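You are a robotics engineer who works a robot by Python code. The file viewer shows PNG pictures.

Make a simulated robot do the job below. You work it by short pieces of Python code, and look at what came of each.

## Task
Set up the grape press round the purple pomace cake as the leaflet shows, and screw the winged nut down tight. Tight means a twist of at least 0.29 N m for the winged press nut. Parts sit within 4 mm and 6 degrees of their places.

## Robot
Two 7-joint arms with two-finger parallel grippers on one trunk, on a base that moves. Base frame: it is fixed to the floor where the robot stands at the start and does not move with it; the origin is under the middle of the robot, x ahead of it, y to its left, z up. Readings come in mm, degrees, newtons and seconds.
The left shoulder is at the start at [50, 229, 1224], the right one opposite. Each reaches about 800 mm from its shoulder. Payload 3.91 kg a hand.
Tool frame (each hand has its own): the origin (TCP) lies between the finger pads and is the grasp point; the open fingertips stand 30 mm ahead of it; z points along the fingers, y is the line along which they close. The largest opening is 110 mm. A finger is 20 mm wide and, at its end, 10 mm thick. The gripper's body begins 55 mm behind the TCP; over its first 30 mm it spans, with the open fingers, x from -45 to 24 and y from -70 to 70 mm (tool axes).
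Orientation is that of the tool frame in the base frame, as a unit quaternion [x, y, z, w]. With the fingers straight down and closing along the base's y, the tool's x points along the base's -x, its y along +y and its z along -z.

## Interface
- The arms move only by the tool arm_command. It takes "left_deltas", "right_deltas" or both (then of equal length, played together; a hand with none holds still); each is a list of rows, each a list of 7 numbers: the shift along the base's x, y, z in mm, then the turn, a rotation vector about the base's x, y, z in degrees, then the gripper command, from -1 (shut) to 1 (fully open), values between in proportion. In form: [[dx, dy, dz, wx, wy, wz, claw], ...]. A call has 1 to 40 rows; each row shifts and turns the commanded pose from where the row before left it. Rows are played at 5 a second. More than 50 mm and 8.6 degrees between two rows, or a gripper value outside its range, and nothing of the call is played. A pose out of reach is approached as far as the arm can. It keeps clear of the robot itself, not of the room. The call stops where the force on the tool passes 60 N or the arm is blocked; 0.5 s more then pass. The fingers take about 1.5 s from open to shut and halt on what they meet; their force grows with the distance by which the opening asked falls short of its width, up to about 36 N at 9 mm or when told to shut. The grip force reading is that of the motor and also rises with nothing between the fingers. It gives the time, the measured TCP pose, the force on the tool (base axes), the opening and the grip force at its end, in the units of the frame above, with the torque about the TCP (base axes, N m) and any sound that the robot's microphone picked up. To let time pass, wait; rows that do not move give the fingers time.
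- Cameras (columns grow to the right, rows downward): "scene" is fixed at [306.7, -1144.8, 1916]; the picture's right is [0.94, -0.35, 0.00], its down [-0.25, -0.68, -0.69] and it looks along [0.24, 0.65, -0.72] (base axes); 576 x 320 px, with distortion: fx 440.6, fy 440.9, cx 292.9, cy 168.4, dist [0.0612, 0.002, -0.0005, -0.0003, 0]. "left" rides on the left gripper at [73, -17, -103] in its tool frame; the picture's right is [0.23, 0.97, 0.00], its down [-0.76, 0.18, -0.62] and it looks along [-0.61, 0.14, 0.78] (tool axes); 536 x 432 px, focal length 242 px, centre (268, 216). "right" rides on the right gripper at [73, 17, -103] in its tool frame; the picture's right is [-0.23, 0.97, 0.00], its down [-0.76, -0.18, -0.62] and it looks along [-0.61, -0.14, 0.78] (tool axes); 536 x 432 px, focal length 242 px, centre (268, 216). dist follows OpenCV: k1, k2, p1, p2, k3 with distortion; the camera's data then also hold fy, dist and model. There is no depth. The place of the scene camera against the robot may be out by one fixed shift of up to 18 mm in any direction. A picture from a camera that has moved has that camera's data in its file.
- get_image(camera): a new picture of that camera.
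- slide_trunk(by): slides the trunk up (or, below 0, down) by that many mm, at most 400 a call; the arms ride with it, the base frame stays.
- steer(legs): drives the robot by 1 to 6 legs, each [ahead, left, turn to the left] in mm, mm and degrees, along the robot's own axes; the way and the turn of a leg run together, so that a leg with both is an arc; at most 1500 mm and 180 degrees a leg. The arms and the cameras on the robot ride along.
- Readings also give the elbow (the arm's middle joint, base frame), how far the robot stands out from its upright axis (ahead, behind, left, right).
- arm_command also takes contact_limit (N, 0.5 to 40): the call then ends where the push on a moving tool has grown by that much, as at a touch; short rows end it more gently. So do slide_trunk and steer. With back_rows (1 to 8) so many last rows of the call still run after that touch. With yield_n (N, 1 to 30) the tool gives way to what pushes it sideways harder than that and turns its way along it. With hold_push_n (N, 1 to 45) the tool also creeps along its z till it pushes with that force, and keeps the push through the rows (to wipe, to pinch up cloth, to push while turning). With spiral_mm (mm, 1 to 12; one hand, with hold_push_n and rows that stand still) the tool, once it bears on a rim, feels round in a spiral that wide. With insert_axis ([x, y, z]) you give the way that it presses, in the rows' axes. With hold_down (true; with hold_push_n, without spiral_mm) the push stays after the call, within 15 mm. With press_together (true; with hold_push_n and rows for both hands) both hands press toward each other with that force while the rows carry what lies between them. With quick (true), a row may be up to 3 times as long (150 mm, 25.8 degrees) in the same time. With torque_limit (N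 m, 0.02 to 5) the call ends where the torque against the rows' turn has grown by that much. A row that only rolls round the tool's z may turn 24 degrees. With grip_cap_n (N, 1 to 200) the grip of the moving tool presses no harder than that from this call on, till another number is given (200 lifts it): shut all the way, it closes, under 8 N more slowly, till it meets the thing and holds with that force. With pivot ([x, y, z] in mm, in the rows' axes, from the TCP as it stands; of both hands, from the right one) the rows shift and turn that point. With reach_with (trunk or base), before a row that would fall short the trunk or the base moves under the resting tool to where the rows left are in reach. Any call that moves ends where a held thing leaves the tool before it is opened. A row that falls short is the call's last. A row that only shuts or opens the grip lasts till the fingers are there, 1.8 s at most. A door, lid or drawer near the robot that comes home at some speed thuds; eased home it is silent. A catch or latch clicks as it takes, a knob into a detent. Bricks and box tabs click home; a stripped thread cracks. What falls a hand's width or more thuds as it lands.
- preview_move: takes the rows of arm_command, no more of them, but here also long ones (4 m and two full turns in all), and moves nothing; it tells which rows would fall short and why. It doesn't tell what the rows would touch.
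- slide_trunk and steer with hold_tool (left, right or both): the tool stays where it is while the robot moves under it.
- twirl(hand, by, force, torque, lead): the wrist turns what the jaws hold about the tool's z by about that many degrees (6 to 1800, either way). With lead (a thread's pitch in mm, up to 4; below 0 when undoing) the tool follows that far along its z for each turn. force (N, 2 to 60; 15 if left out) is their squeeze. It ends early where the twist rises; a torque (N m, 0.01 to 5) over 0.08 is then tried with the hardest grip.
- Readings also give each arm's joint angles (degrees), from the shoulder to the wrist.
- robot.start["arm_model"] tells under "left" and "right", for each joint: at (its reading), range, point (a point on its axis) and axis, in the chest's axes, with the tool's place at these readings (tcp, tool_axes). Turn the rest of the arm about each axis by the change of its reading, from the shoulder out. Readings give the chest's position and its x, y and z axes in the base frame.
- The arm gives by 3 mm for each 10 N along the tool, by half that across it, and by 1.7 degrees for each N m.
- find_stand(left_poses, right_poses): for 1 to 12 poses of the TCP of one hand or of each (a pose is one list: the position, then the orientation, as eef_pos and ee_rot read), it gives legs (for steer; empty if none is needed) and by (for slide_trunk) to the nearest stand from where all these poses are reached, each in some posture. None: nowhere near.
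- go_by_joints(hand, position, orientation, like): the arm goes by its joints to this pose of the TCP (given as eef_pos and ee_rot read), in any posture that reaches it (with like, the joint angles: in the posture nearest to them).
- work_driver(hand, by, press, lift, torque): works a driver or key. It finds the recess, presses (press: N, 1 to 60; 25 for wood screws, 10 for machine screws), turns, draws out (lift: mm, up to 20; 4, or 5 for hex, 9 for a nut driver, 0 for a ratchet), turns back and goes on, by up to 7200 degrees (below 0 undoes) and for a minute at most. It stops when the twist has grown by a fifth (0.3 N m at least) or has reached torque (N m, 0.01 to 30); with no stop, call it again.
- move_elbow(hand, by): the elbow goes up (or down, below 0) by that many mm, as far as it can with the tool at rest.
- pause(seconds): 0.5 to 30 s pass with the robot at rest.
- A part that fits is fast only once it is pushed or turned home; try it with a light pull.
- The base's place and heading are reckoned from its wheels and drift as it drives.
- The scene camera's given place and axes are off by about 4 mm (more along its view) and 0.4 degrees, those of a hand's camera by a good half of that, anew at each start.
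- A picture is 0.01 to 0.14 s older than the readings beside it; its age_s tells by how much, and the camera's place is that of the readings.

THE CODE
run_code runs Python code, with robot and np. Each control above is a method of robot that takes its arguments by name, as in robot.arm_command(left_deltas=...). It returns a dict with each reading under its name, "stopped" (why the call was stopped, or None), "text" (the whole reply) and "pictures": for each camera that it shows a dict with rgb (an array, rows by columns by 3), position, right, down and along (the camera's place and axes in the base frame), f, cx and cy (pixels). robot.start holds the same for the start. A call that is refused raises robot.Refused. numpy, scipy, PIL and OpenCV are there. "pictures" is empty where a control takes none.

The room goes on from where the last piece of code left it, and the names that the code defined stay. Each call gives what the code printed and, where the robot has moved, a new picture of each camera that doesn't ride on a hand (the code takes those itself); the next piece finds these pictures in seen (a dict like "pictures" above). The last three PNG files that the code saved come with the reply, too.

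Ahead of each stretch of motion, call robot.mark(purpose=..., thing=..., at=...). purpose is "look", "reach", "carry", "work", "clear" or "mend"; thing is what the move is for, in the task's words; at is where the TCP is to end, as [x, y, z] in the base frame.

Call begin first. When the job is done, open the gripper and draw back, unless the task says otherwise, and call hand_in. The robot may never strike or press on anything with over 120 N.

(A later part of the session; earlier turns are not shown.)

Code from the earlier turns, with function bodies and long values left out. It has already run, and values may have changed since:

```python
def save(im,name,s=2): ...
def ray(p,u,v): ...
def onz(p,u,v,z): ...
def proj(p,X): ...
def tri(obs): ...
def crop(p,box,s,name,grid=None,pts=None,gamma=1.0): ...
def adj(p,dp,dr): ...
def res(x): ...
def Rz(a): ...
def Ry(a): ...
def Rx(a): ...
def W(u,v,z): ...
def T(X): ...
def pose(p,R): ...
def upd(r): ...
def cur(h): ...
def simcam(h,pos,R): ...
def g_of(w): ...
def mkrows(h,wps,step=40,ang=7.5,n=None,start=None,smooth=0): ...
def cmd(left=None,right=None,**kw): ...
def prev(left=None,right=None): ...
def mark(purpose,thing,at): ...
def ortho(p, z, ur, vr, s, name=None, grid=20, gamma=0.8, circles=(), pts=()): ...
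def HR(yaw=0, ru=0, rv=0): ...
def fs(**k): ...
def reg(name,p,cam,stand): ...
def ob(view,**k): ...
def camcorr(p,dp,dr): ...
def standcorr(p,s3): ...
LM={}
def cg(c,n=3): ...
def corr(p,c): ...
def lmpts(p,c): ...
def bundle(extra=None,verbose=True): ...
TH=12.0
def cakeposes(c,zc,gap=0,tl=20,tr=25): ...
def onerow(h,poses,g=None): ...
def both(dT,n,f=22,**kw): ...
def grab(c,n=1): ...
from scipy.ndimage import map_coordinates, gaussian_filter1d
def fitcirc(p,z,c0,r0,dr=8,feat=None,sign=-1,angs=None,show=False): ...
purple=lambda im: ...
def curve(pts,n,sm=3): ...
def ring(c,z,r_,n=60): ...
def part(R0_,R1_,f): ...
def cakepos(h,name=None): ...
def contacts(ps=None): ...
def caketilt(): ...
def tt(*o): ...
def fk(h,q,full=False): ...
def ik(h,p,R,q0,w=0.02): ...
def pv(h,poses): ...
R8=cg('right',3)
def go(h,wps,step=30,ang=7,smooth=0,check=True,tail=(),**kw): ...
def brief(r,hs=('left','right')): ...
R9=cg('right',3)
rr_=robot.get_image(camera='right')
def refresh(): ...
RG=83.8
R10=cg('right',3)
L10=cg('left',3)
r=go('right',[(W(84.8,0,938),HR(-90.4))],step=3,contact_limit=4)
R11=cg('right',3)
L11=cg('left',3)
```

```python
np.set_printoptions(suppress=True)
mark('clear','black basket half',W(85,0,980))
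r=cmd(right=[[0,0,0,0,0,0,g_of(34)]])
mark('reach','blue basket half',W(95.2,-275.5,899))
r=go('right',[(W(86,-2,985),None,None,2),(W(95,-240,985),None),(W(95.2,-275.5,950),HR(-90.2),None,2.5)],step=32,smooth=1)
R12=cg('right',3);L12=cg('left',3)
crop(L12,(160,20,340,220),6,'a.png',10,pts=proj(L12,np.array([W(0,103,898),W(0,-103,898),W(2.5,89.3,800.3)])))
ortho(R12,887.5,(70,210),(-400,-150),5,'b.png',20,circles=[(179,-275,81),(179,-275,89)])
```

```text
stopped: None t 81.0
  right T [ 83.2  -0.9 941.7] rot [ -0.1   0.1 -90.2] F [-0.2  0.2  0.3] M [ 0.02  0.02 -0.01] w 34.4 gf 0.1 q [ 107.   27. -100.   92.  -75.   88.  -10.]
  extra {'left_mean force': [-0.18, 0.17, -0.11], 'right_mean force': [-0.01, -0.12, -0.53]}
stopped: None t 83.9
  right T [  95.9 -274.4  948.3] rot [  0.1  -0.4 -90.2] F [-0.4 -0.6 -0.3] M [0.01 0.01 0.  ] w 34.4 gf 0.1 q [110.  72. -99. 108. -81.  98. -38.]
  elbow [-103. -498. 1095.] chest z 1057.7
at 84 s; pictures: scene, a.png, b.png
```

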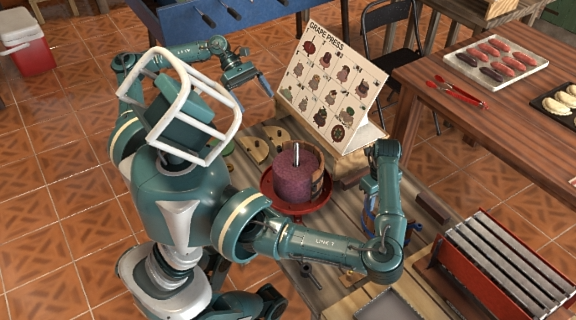

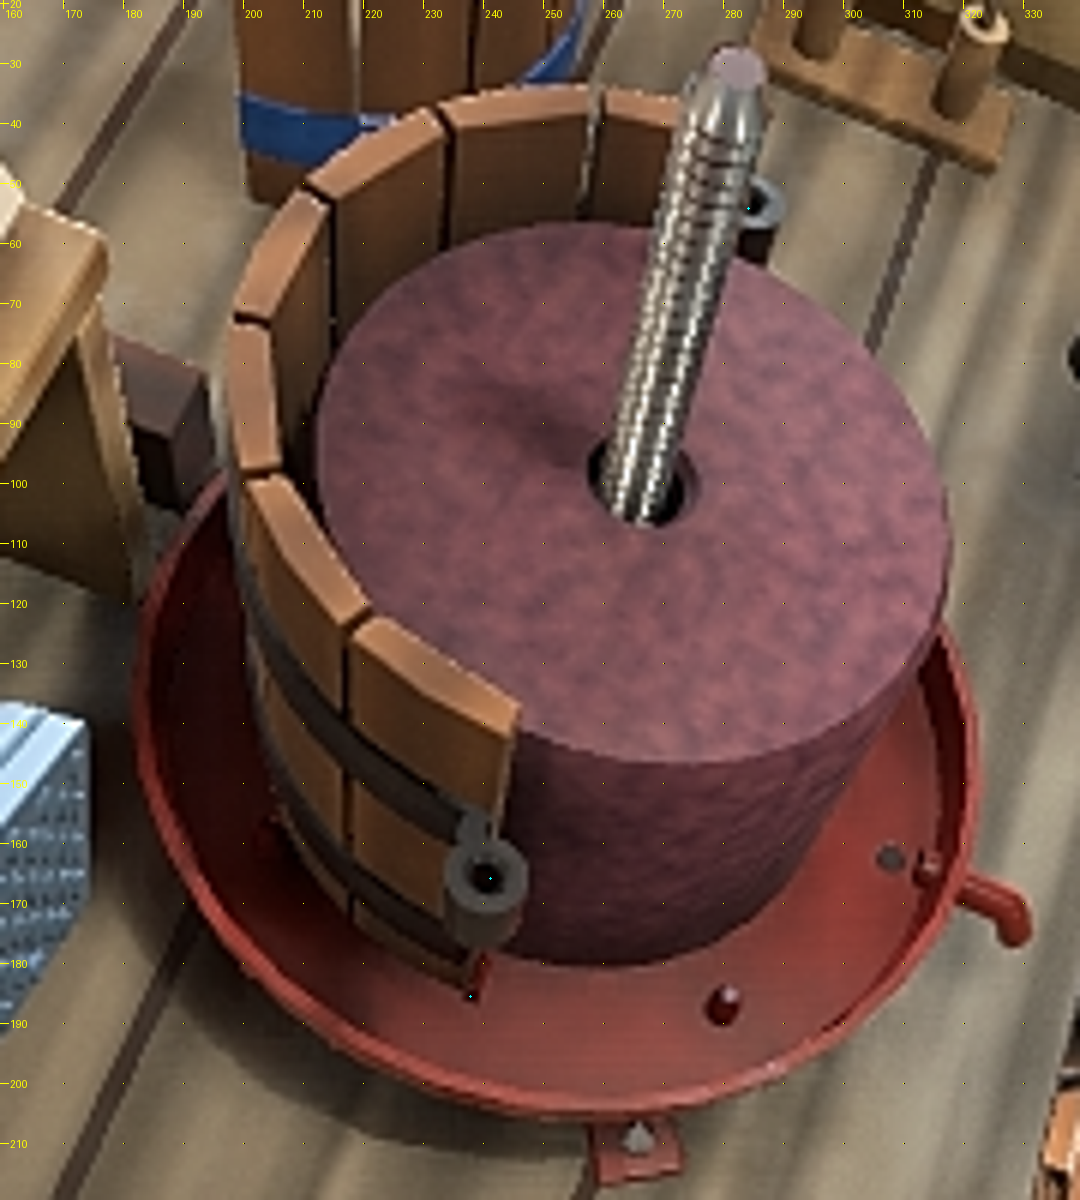

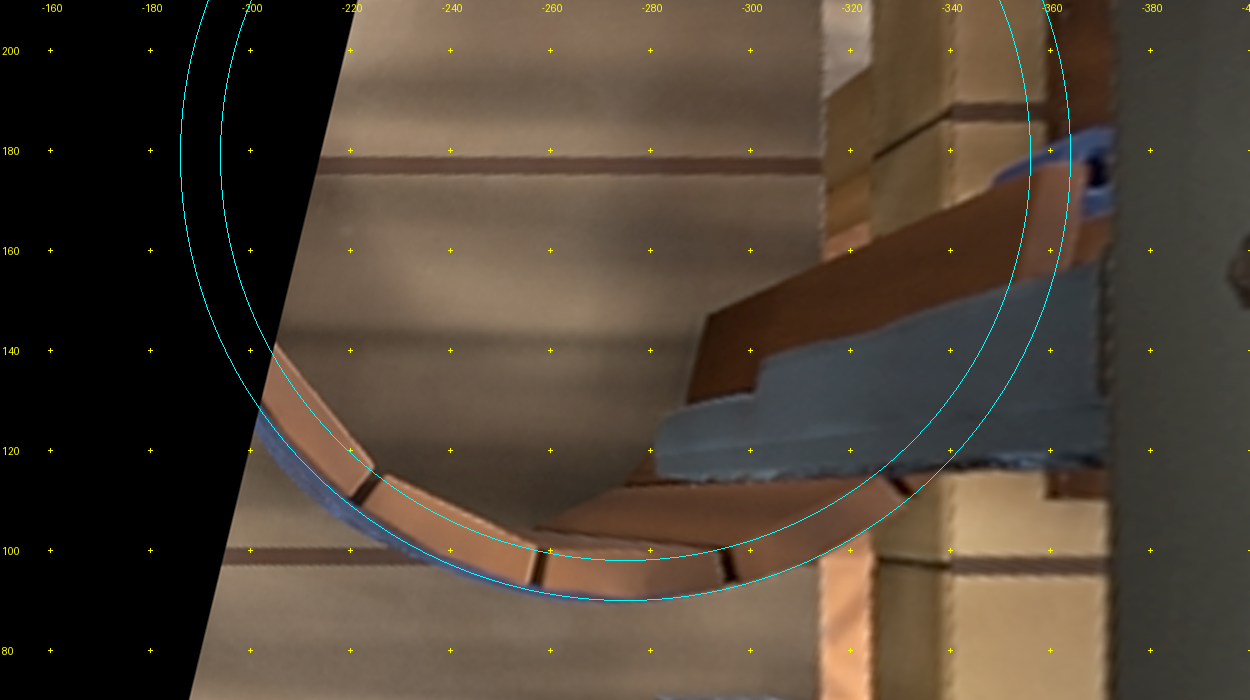

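```python
r=go('right',[(W(95.7,-276.5,899.5),HR(-90.2))],step=14,tail=[-1,-1])
gz=T(cur('right')[0]); R13=cg('right',2)
assert 7<r['right_grip_width']<13
mark('carry','blue basket half',W(-RG,0,941))
r=go('right',[(W(95,-276,960),None,None,3),(W(50,-255,1074),None),(W(-RG-22,-150,1076),HR(-90)),(W(-RG-22,-30,1072),HR(-90)),(W(-RG-4,0,1060),None,None,3)],step=24,smooth=1)
R14=cg('right',3);L14=cg('left',3)
crop(L14,(170,0,400,220),6,'a.png',10)
crop(R14,(160,0,536,290),4,'b.png',20)
```

```text
stopped: None t 85.9
  right T [  95.6 -276.6  900.6] rot [ -0.1   0.3 -90.2] F [-1.6  0.6 -0.5] M [ 0.02 -0.05  0.03] w 9.3 gf 36.0 q [ 108.   72. -105.  109.  -84.   90.  -38.]
  extra {'left_mean force': [-0.07, 0.19, -0.28], 'right_mean force': [-0.42, 0.45, 0.17]}
  elbow [-104. -500. 1084.] chest z 1055.3
stopped: None t 91.4
  right T [ -87.7    1.1 1059.5] rot [ -0.4  -0.1 -89.8] F [ 0.4  0.  -4.4] M [ 0.02  0.12 -0.02] w 9.3 gf 35.9 q [128.  25. -92. 112. -53.  91.  13.]
  elbow [ -38. -296. 1235.] chest z 1059.1
at 91 s; pictures: scene, a.png, b.png
```

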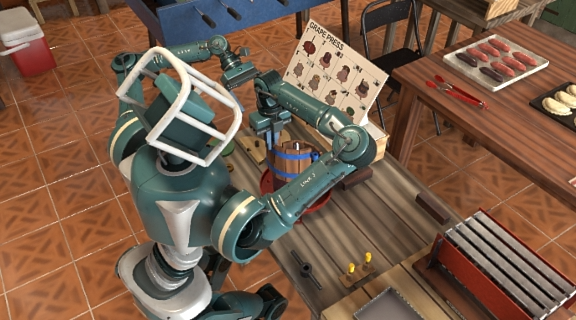

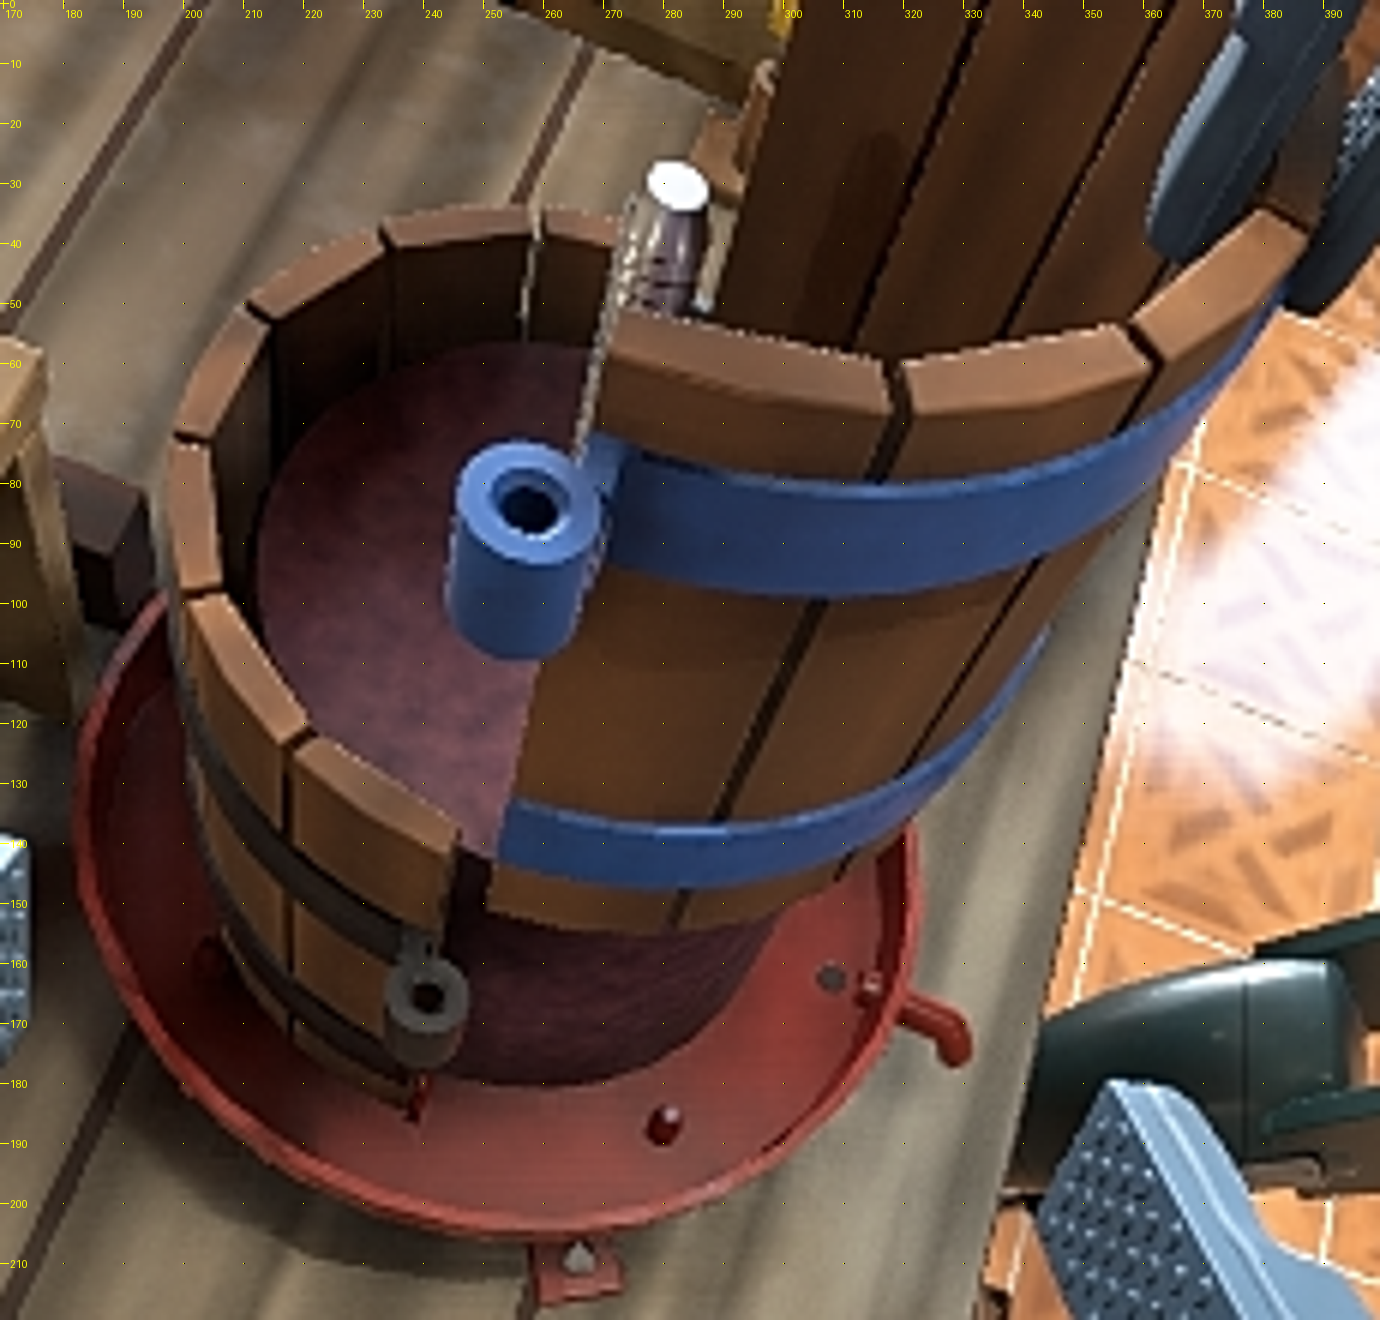

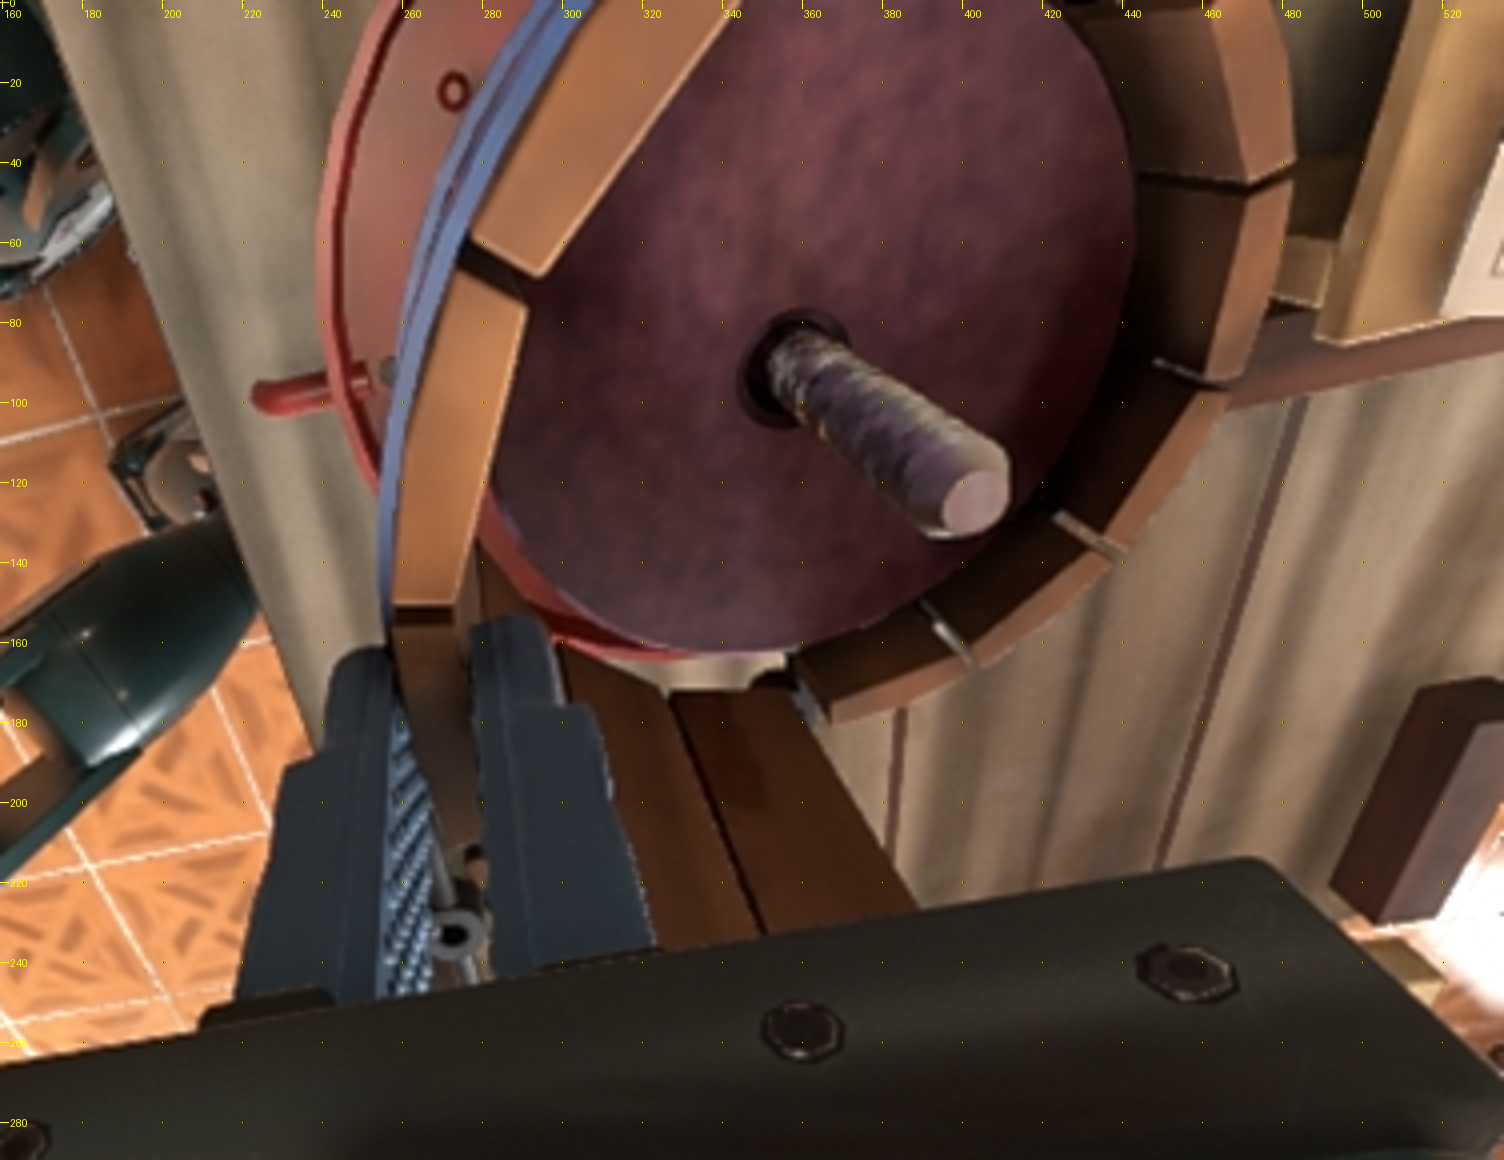

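```python
dz=T(cur('right')[0])[2]-gz[2]; print(dz)
print('tip',tt((L14,282.3,30.4),(R14,403.5,125)))
print('blue eye L',T(onz(L14,257.8,83,877+dz)),'black eye L',T(onz(L14,240.5,165.4,898)),T(onz(L14,240.5,165.4,900)))
print('blue L bottom outer',T(onz(L14,250.5,150.7,759+dz)),'top outer',T(onz(L14,270.5,59.5,887.5+dz)),'black top outer',T(onz(L14,244.5,141.3,928.8)))
print('blue R bottom inner',T(onz(R14,358,171,759+dz)),'black R top inner',T(onz(R14,366.5,175.5,928.8)))
print('gaps',tt((L14,357,53),(R14,293.5,72)),tt((L14,379,33.5),(R14,273,153)))
print('gaps R only',T(onz(R14,293.5,72,887.5+dz)),T(onz(R14,273,153,887.5+dz)))
print('black gaps',[T(onz(R14,*uv,928.8)).tolist() for uv in [(471.5,47),(460,95.3),(434.5,135.5),(400,163)]])
```

```text
158.89999999999998
tip (array([  -0.2,   -1.8, 1001.1]), [1.4, 1.4])
blue eye L [  -2.   105.8 1035.9] black eye L [  1.3 102.8 898. ] [  1.1 103.9 900. ]
blue L bottom outer [ -5.5  89.7 917.9] top outer [  -5.7   92.2 1046.4] black top outer [  4.1  87.3 928.8]
blue R bottom inner [ -6.6 -80.1 917.9] black R top inner [ -0.7 -81.  928.8]
gaps (array([ -67.4,   51.2, 1046. ]), [1.1, 1.1]) (array([ -82.5,   18.6, 1045.5]), [1.6, 1.6])
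gaps R only [ -68.5   51.6 1046.4] [ -84.    19.5 1046.4]
black gaps [[76.9, 17.9, 928.8], [77.1, -17.8, 928.8], [62.3, -50.8, 928.8], [32.9, -73.8, 928.8]]
at 91 s; pictures: none, as the robot has not moved
```

```python
r=go('right',[(W(-88.5,0,1030),HR(-90.4),None,3),(W(-87.5,0,985),None),(W(-86.2,0.2,962),None,None,3)],step=14)
assert np.linalg.norm(np.array(r['right_contact_force'])-[0,0,-3.9])<3
r=go('right',[(W(-85.4,0.2,938),HR(-90.4))],step=3,contact_limit=4)
R15=cg('right',3);L15=cg('left',3)
crop(L15,(180,20,350,220),6,'a.png',10,pts=proj(L15,np.array([W(1.2,103,918.3),W(-1.3,-103,918.3),W(-2.5,89.3,800.3)])))
crop(R15,(160,0,536,290),4,'b.png',20)
```

```text
stopped: None t 93.8
  right T [-86.5  -0.8 960.8] rot [  0.4   0.1 -90.4] F [-0.2 -0.4 -4.7] M [-0.04  0.12 -0.01] w 9.3 gf 35.9 q [ 120.   25. -100.  122.  -65.   79.   18.]
  elbow [ -15. -287. 1201.] chest z 1058.7
stopped: stopped in row 8 (right hand): the force on the tool changed by as much as was asked; the commanded pose now lies on the row's line, as far along as the tool got t 96.1
  right T [-83.8   1.1 940.3] rot [  0.4  -0.2 -90.4] F [ 0.7 -0.2 -2.4] M [-0.07  0.13  0.02] w 9.3 gf 36.0 q [ 118.   24. -102.  122.  -68.   77.   19.]
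  extra {'stopped in row 8 (right hand)': "the force on the tool changed by as much as was asked; the commanded pose now lies on the row's line, as far along as the tool got"}
  elbow [ -10. -285. 1190.] chest z 1058.7
at 96 s; pictures: scene, a.png, b.png
```

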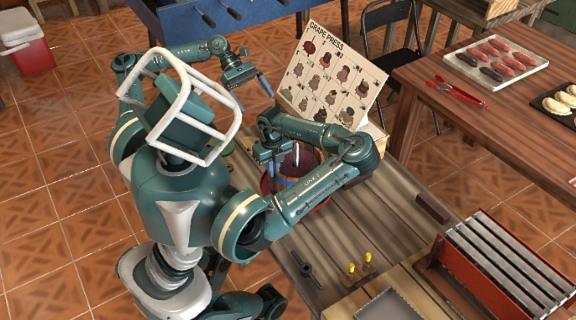

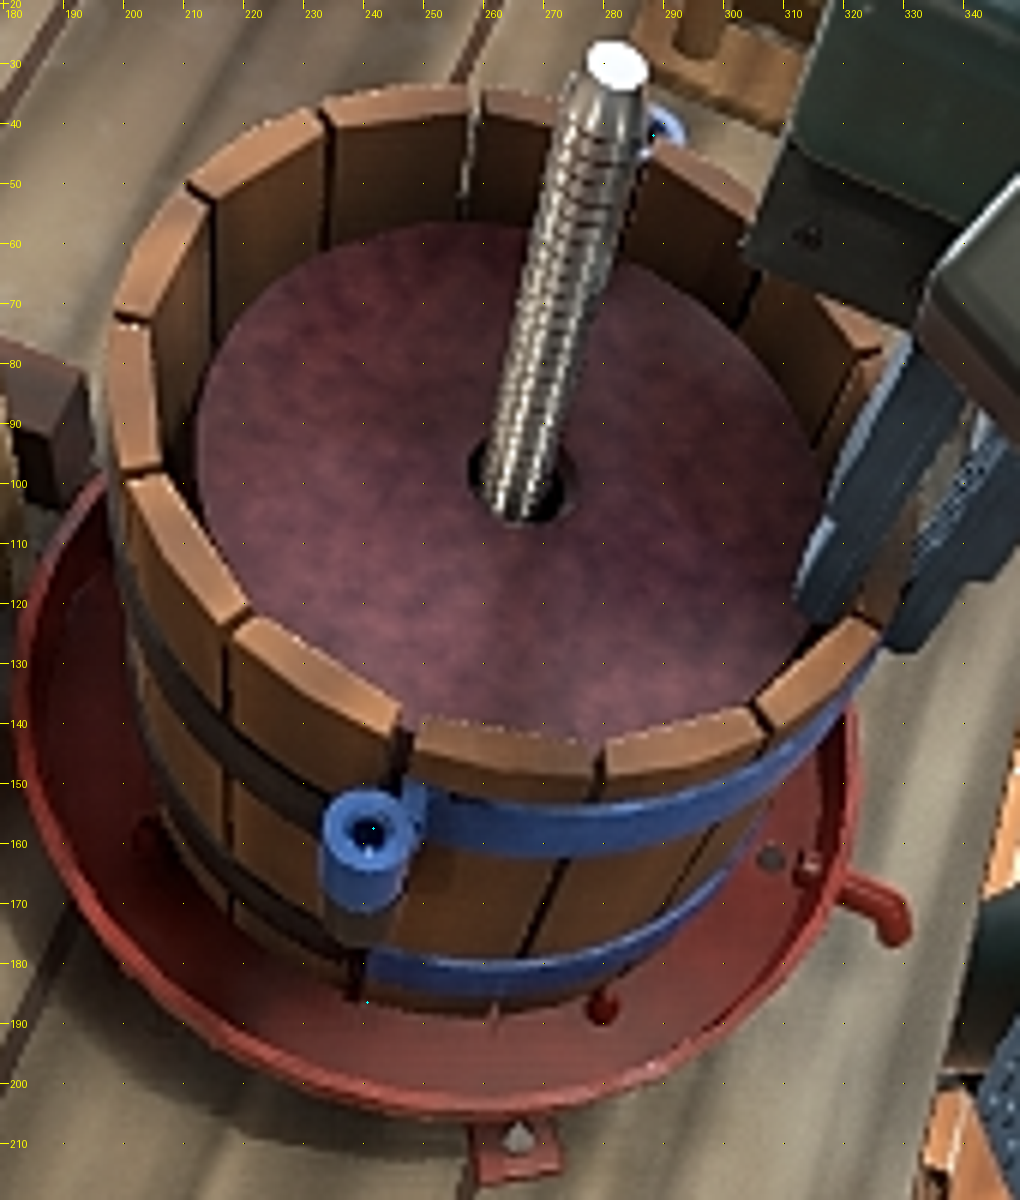

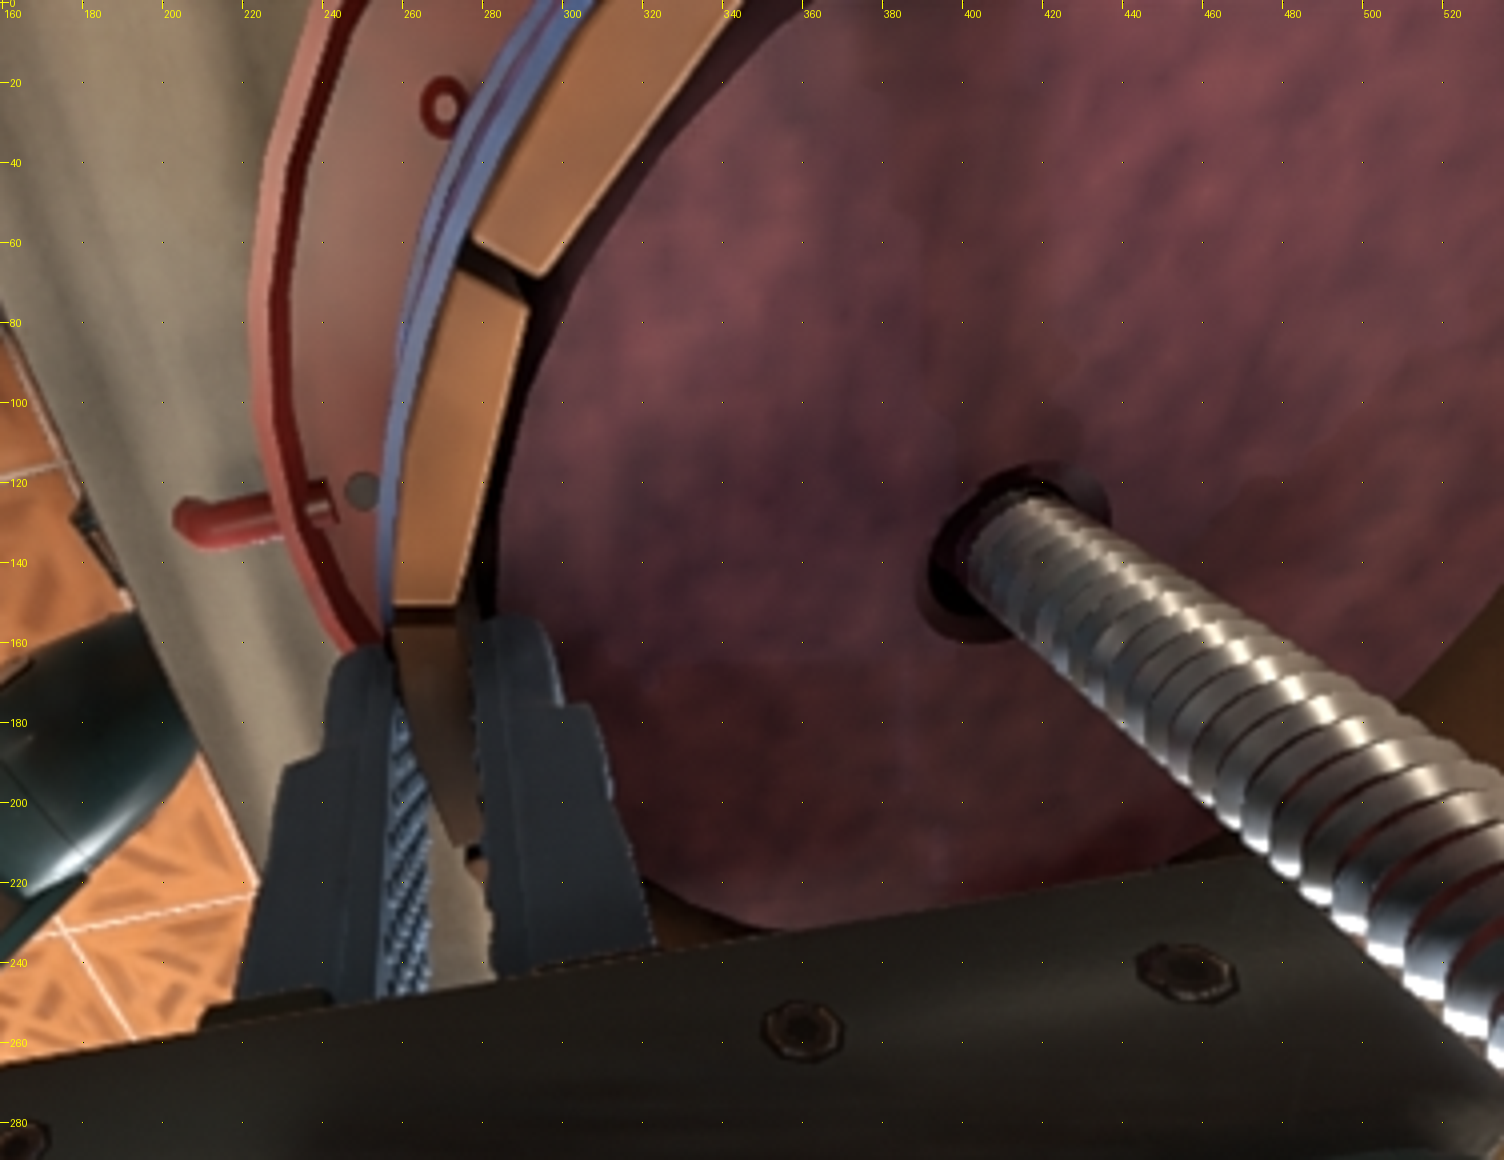

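```python
a=np.hstack([L12['rgb'][140:190,222:262],L15['rgb'][140:190,222:262],L12['rgb'][25:75,265:305],L15['rgb'][25:75,265:305]])
save(a,'a.png',10)
print('blueL',T(onz(L12,240.2,157.8,918.3)),'blackL',T(onz(L12,240.5,165.4,898)),'blueR',T(onz(L12,288.5,41.5,918.3)),'blackR',T(onz(L12,284.9,53,898)))
# thread pitch
zs=np.arange(915,985,0.1); cam=T(R15['position']); dirc=cam[:2]/np.linalg.norm(cam[:2]); 
for ang in (-30,0,30):
    dd=Rz(ang).apply(np.r_[dirc,0])*8
    q=proj(R15,np.array([W(dd[0],dd[1],z) for z in zs])); ok=(q[:,0]<534)
    s_=map_coordinates(R15['rgb'].mean(2),[q[ok,1],q[ok,0]],order=1); s_=s_-gaussian_filter1d(s_,30)
    ps=np.arange(1.5,6,.01); A=[abs((s_*np.exp(2j*np.pi*zs[ok]/p_)).sum()) for p_ in ps]; print('pitch',ps[np.argmax(A)])
crop(L10,(280,0,360,60),14,'b.png',5)
```

```text
blueL [  2.8 103.9 918.3] blackL [  1.1 102.8 898. ] blueR [  -1.1 -104.3  918.3] blackR [  -0.3 -106.   898. ]
pitch 3.8500000000000023
pitch 3.840000000000002
pitch 4.000000000000002
at 96 s; pictures: a.png, b.png
```

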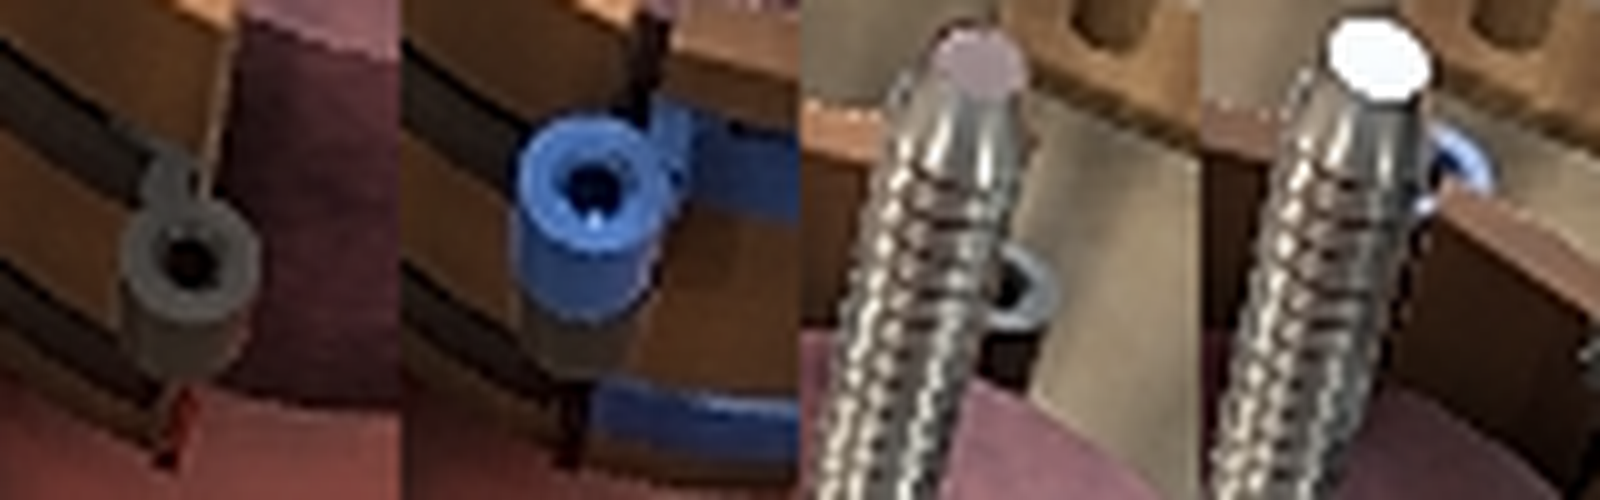

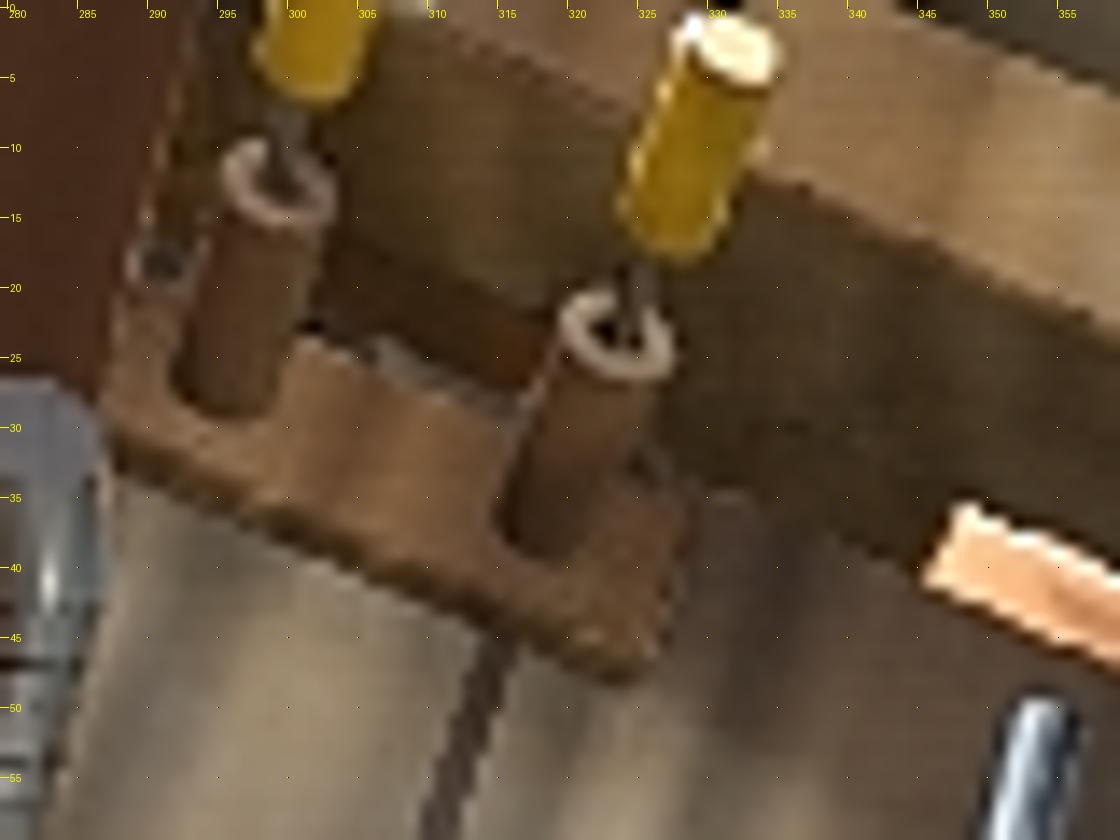

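```python
d=Rz(TH).apply([-.45,-1.6,0])/2
r=cmd(right=[[float(d[0]),float(d[1]),0,0,0,.35,-1]]*2)
mark('clear','blue basket half',W(-85,0,985))
r=cmd(right=[[0,0,0,0,0,0,g_of(36)]])
P2=T(LM['pin2']);P1=T(LM['pin1'])
mark('reach','pin',W(P2[0],P2[1],851))
r=go('right',[(W(-87,-4,990),None,None,2),(W(-75,-110,990),None)],step=32,smooth=1)
R16=cg('right',3)
r=go('right',[(W(P2[0],P2[1]+15,945),HR(-90)),(W(P2[0],P2[1],895),None,None,2.5)],step=32,smooth=1)
R17=cg('right',3);L17=cg('left',3)
crop(L17,(180,20,350,220),6,'a.png',10,pts=proj(L17,np.array([W(1.2,103,918.3),W(-1.3,-103,918.3),W(-2.5,89.3,800.3)])))
crop(R16,(160,0,536,290),4,'b.png',20)
ortho(R17,841,(-80,50),(-400,-320),9,'c.png',10,circles=[(P2[0],P2[1],7),(P1[0],P1[1],7)])
```

```text
stopped: None t 96.6
  right T [-86.    0.2 940.6] rot [  0.4   0.1 -89.8] F [ 0.1  0.4 -3.9] M [ 0.    0.07 -0.03] w 9.3 gf 36.2 q [ 118.   24. -102.  123.  -68.   77.   19.]
stopped: None t 97.4
  right T [-86.1   0.1 940.6] rot [  0.4   0.1 -89.8] F [-0.6 -0.2  1.4] M [ 0.03 -0.01  0.02] w 36.4 gf 0.0 q [ 118.   24. -102.  123.  -68.   77.   19.]
  extra {'left_mean force': [0.18, -0.08, -0.17], 'right_mean force': [-0.24, 0.24, -1.15]}
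stopped: None t 99.1
  right T [ -74.4 -111.8  990.9] rot [  0.3   0.2 -89.8] F [ 0.4  0.1 -0.5] M [0.02 0.01 0.01] w 36.4 gf 0.0 q [125.  49. -99. 133. -61.  88.   7.]
  elbow [ -52. -417. 1180.] chest z 1058.7
stopped: None t 101.8
  right T [  10.  -359.2  894.2] rot [ -0.1  -0.5 -89.8] F [ 0.7  0.9 -0.4] M [-0.01  0.02 -0.01] w 36.4 gf 0.0 q [ 117.   97. -109.  125.  -89.   98.  -46.]
  elbow [-214. -552. 1043.] chest z 1058.6
at 102 s; pictures: scene, a.png, b.png, c.png
```

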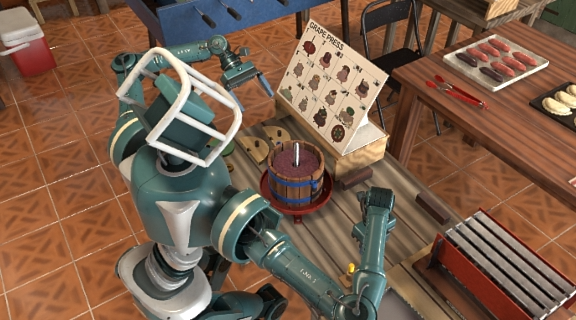

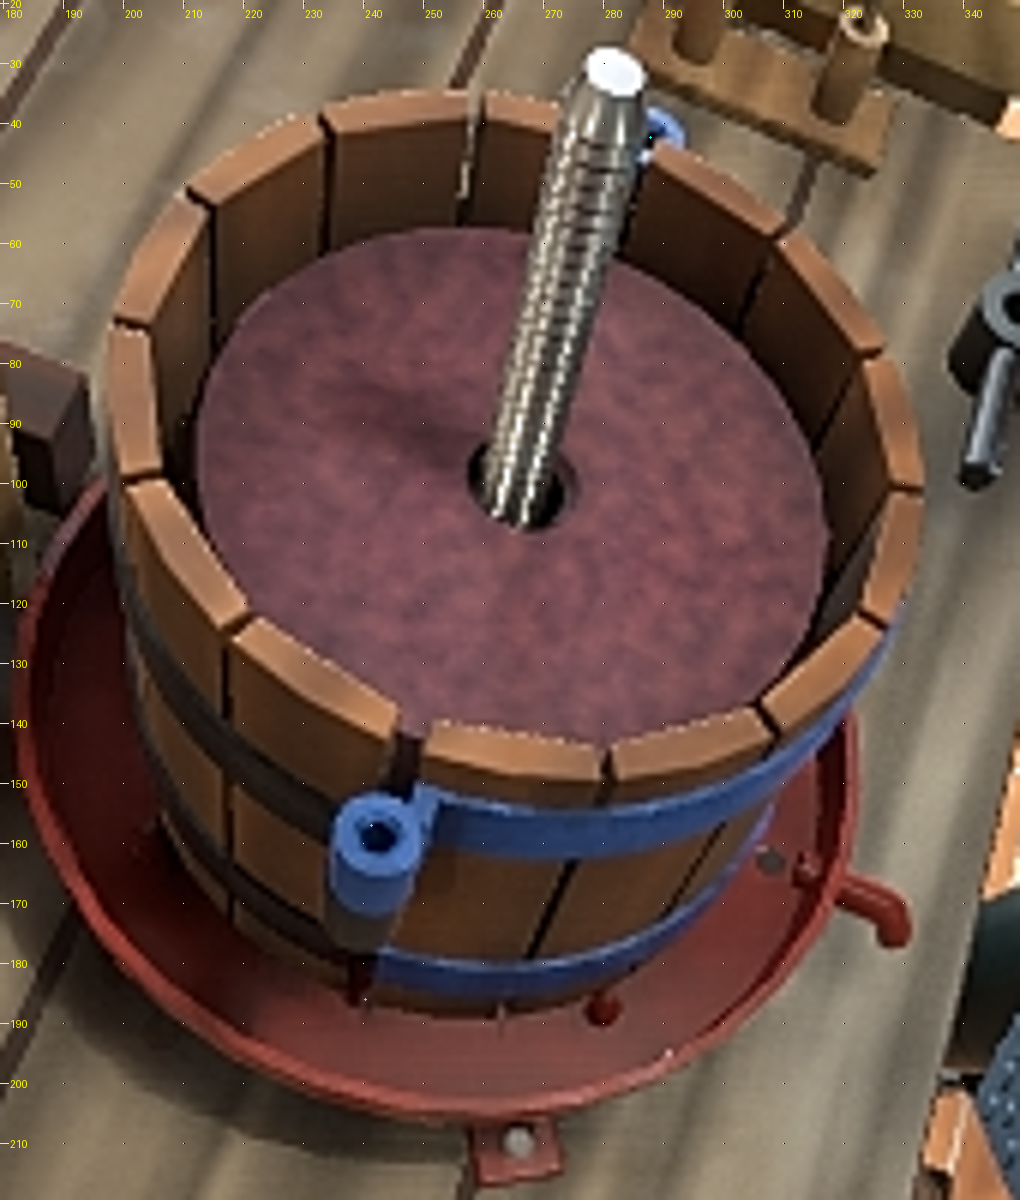

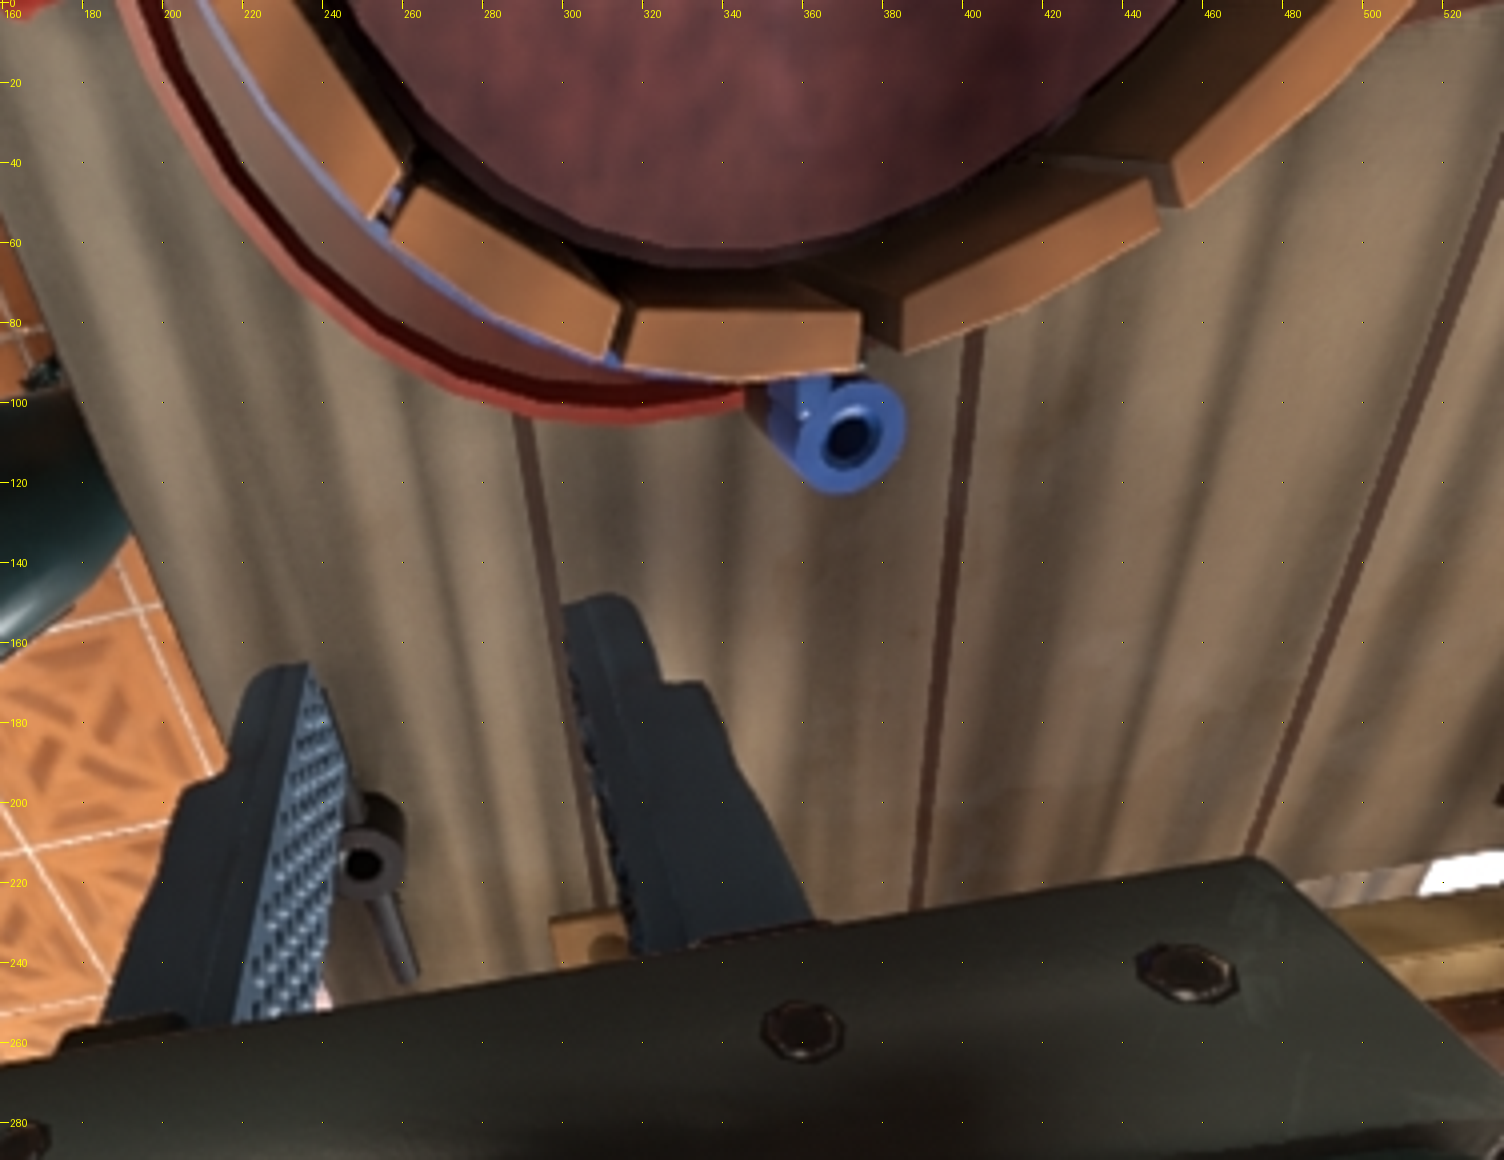

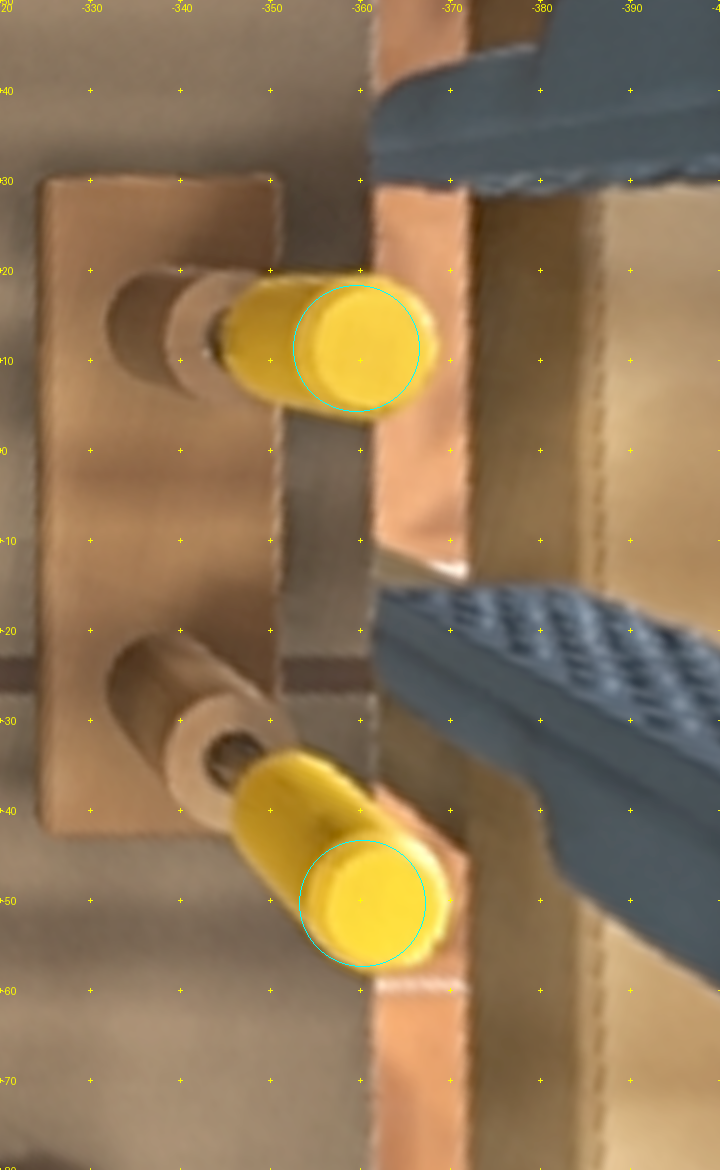

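```python
print('eyeR',T(onz(R16,372,108.5,918.3)),tt((R16,372,108.5),(L17,288,42.2)))
ER=T(onz(R16,372,108.5,918.3))
r=go('right',[(W(11.4,-360.6,851),HR(-90))],step=12,tail=[-1,-1])
assert 12<r['right_grip_width']<19
gz=T(cur('right')[0])
mark('carry','pin',W(ER[0],ER[1],958))
r=go('right',[(W(11.4,-360.6,905),None,None,3.5),(W(8,-300,1010),None),(W(ER[0],ER[1]-25,1028),None),(W(ER[0],ER[1],1022),HR(-90),None,2)],step=28,smooth=1)
R18=cg('right',3);L18=cg('left',3)
crop(L18,(250,0,340,70),12,'a.png',5)
crop(R18,(210,80,330,220),9,'b.png',5)
S18=cg('scene',4);crop(S18,(280,140,350,210),12,'c.png',5)
```

```text
eyeR [  -1.2 -103.1  918.3] (array([  -1.3, -103. ,  918.6]), [0.0, 0.0])
stopped: None t 103.9
  right T [  10.6 -359.5  849.3] rot [ -0.6   0.3 -90.1] F [-2.6 -0.1 -0.6] M [-0.06  0.1   0.  ] w 14.7 gf 35.9 q [ 111.   97. -113.  124.  -93.   90.  -46.]
  extra {'left_mean force': [-0.19, 0.41, -0.03], 'right_mean force': [-2.58, -1.04, 0.31]}
  elbow [-216. -553. 1044.] chest z 1057.3
stopped: None t 107.7
  right T [  -0.7 -102.4 1024.9] rot [  0.1   0.1 -90.2] F [0.2 0.2 0. ] M [-0.03  0.01 -0.01] w 14.7 gf 36.0 q [123.  46. -98. 116. -62.  94.  -5.]
  elbow [ -47. -394. 1180.] chest z 1057.1
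at 108 s; pictures: scene, a.png, b.png, c.png
```

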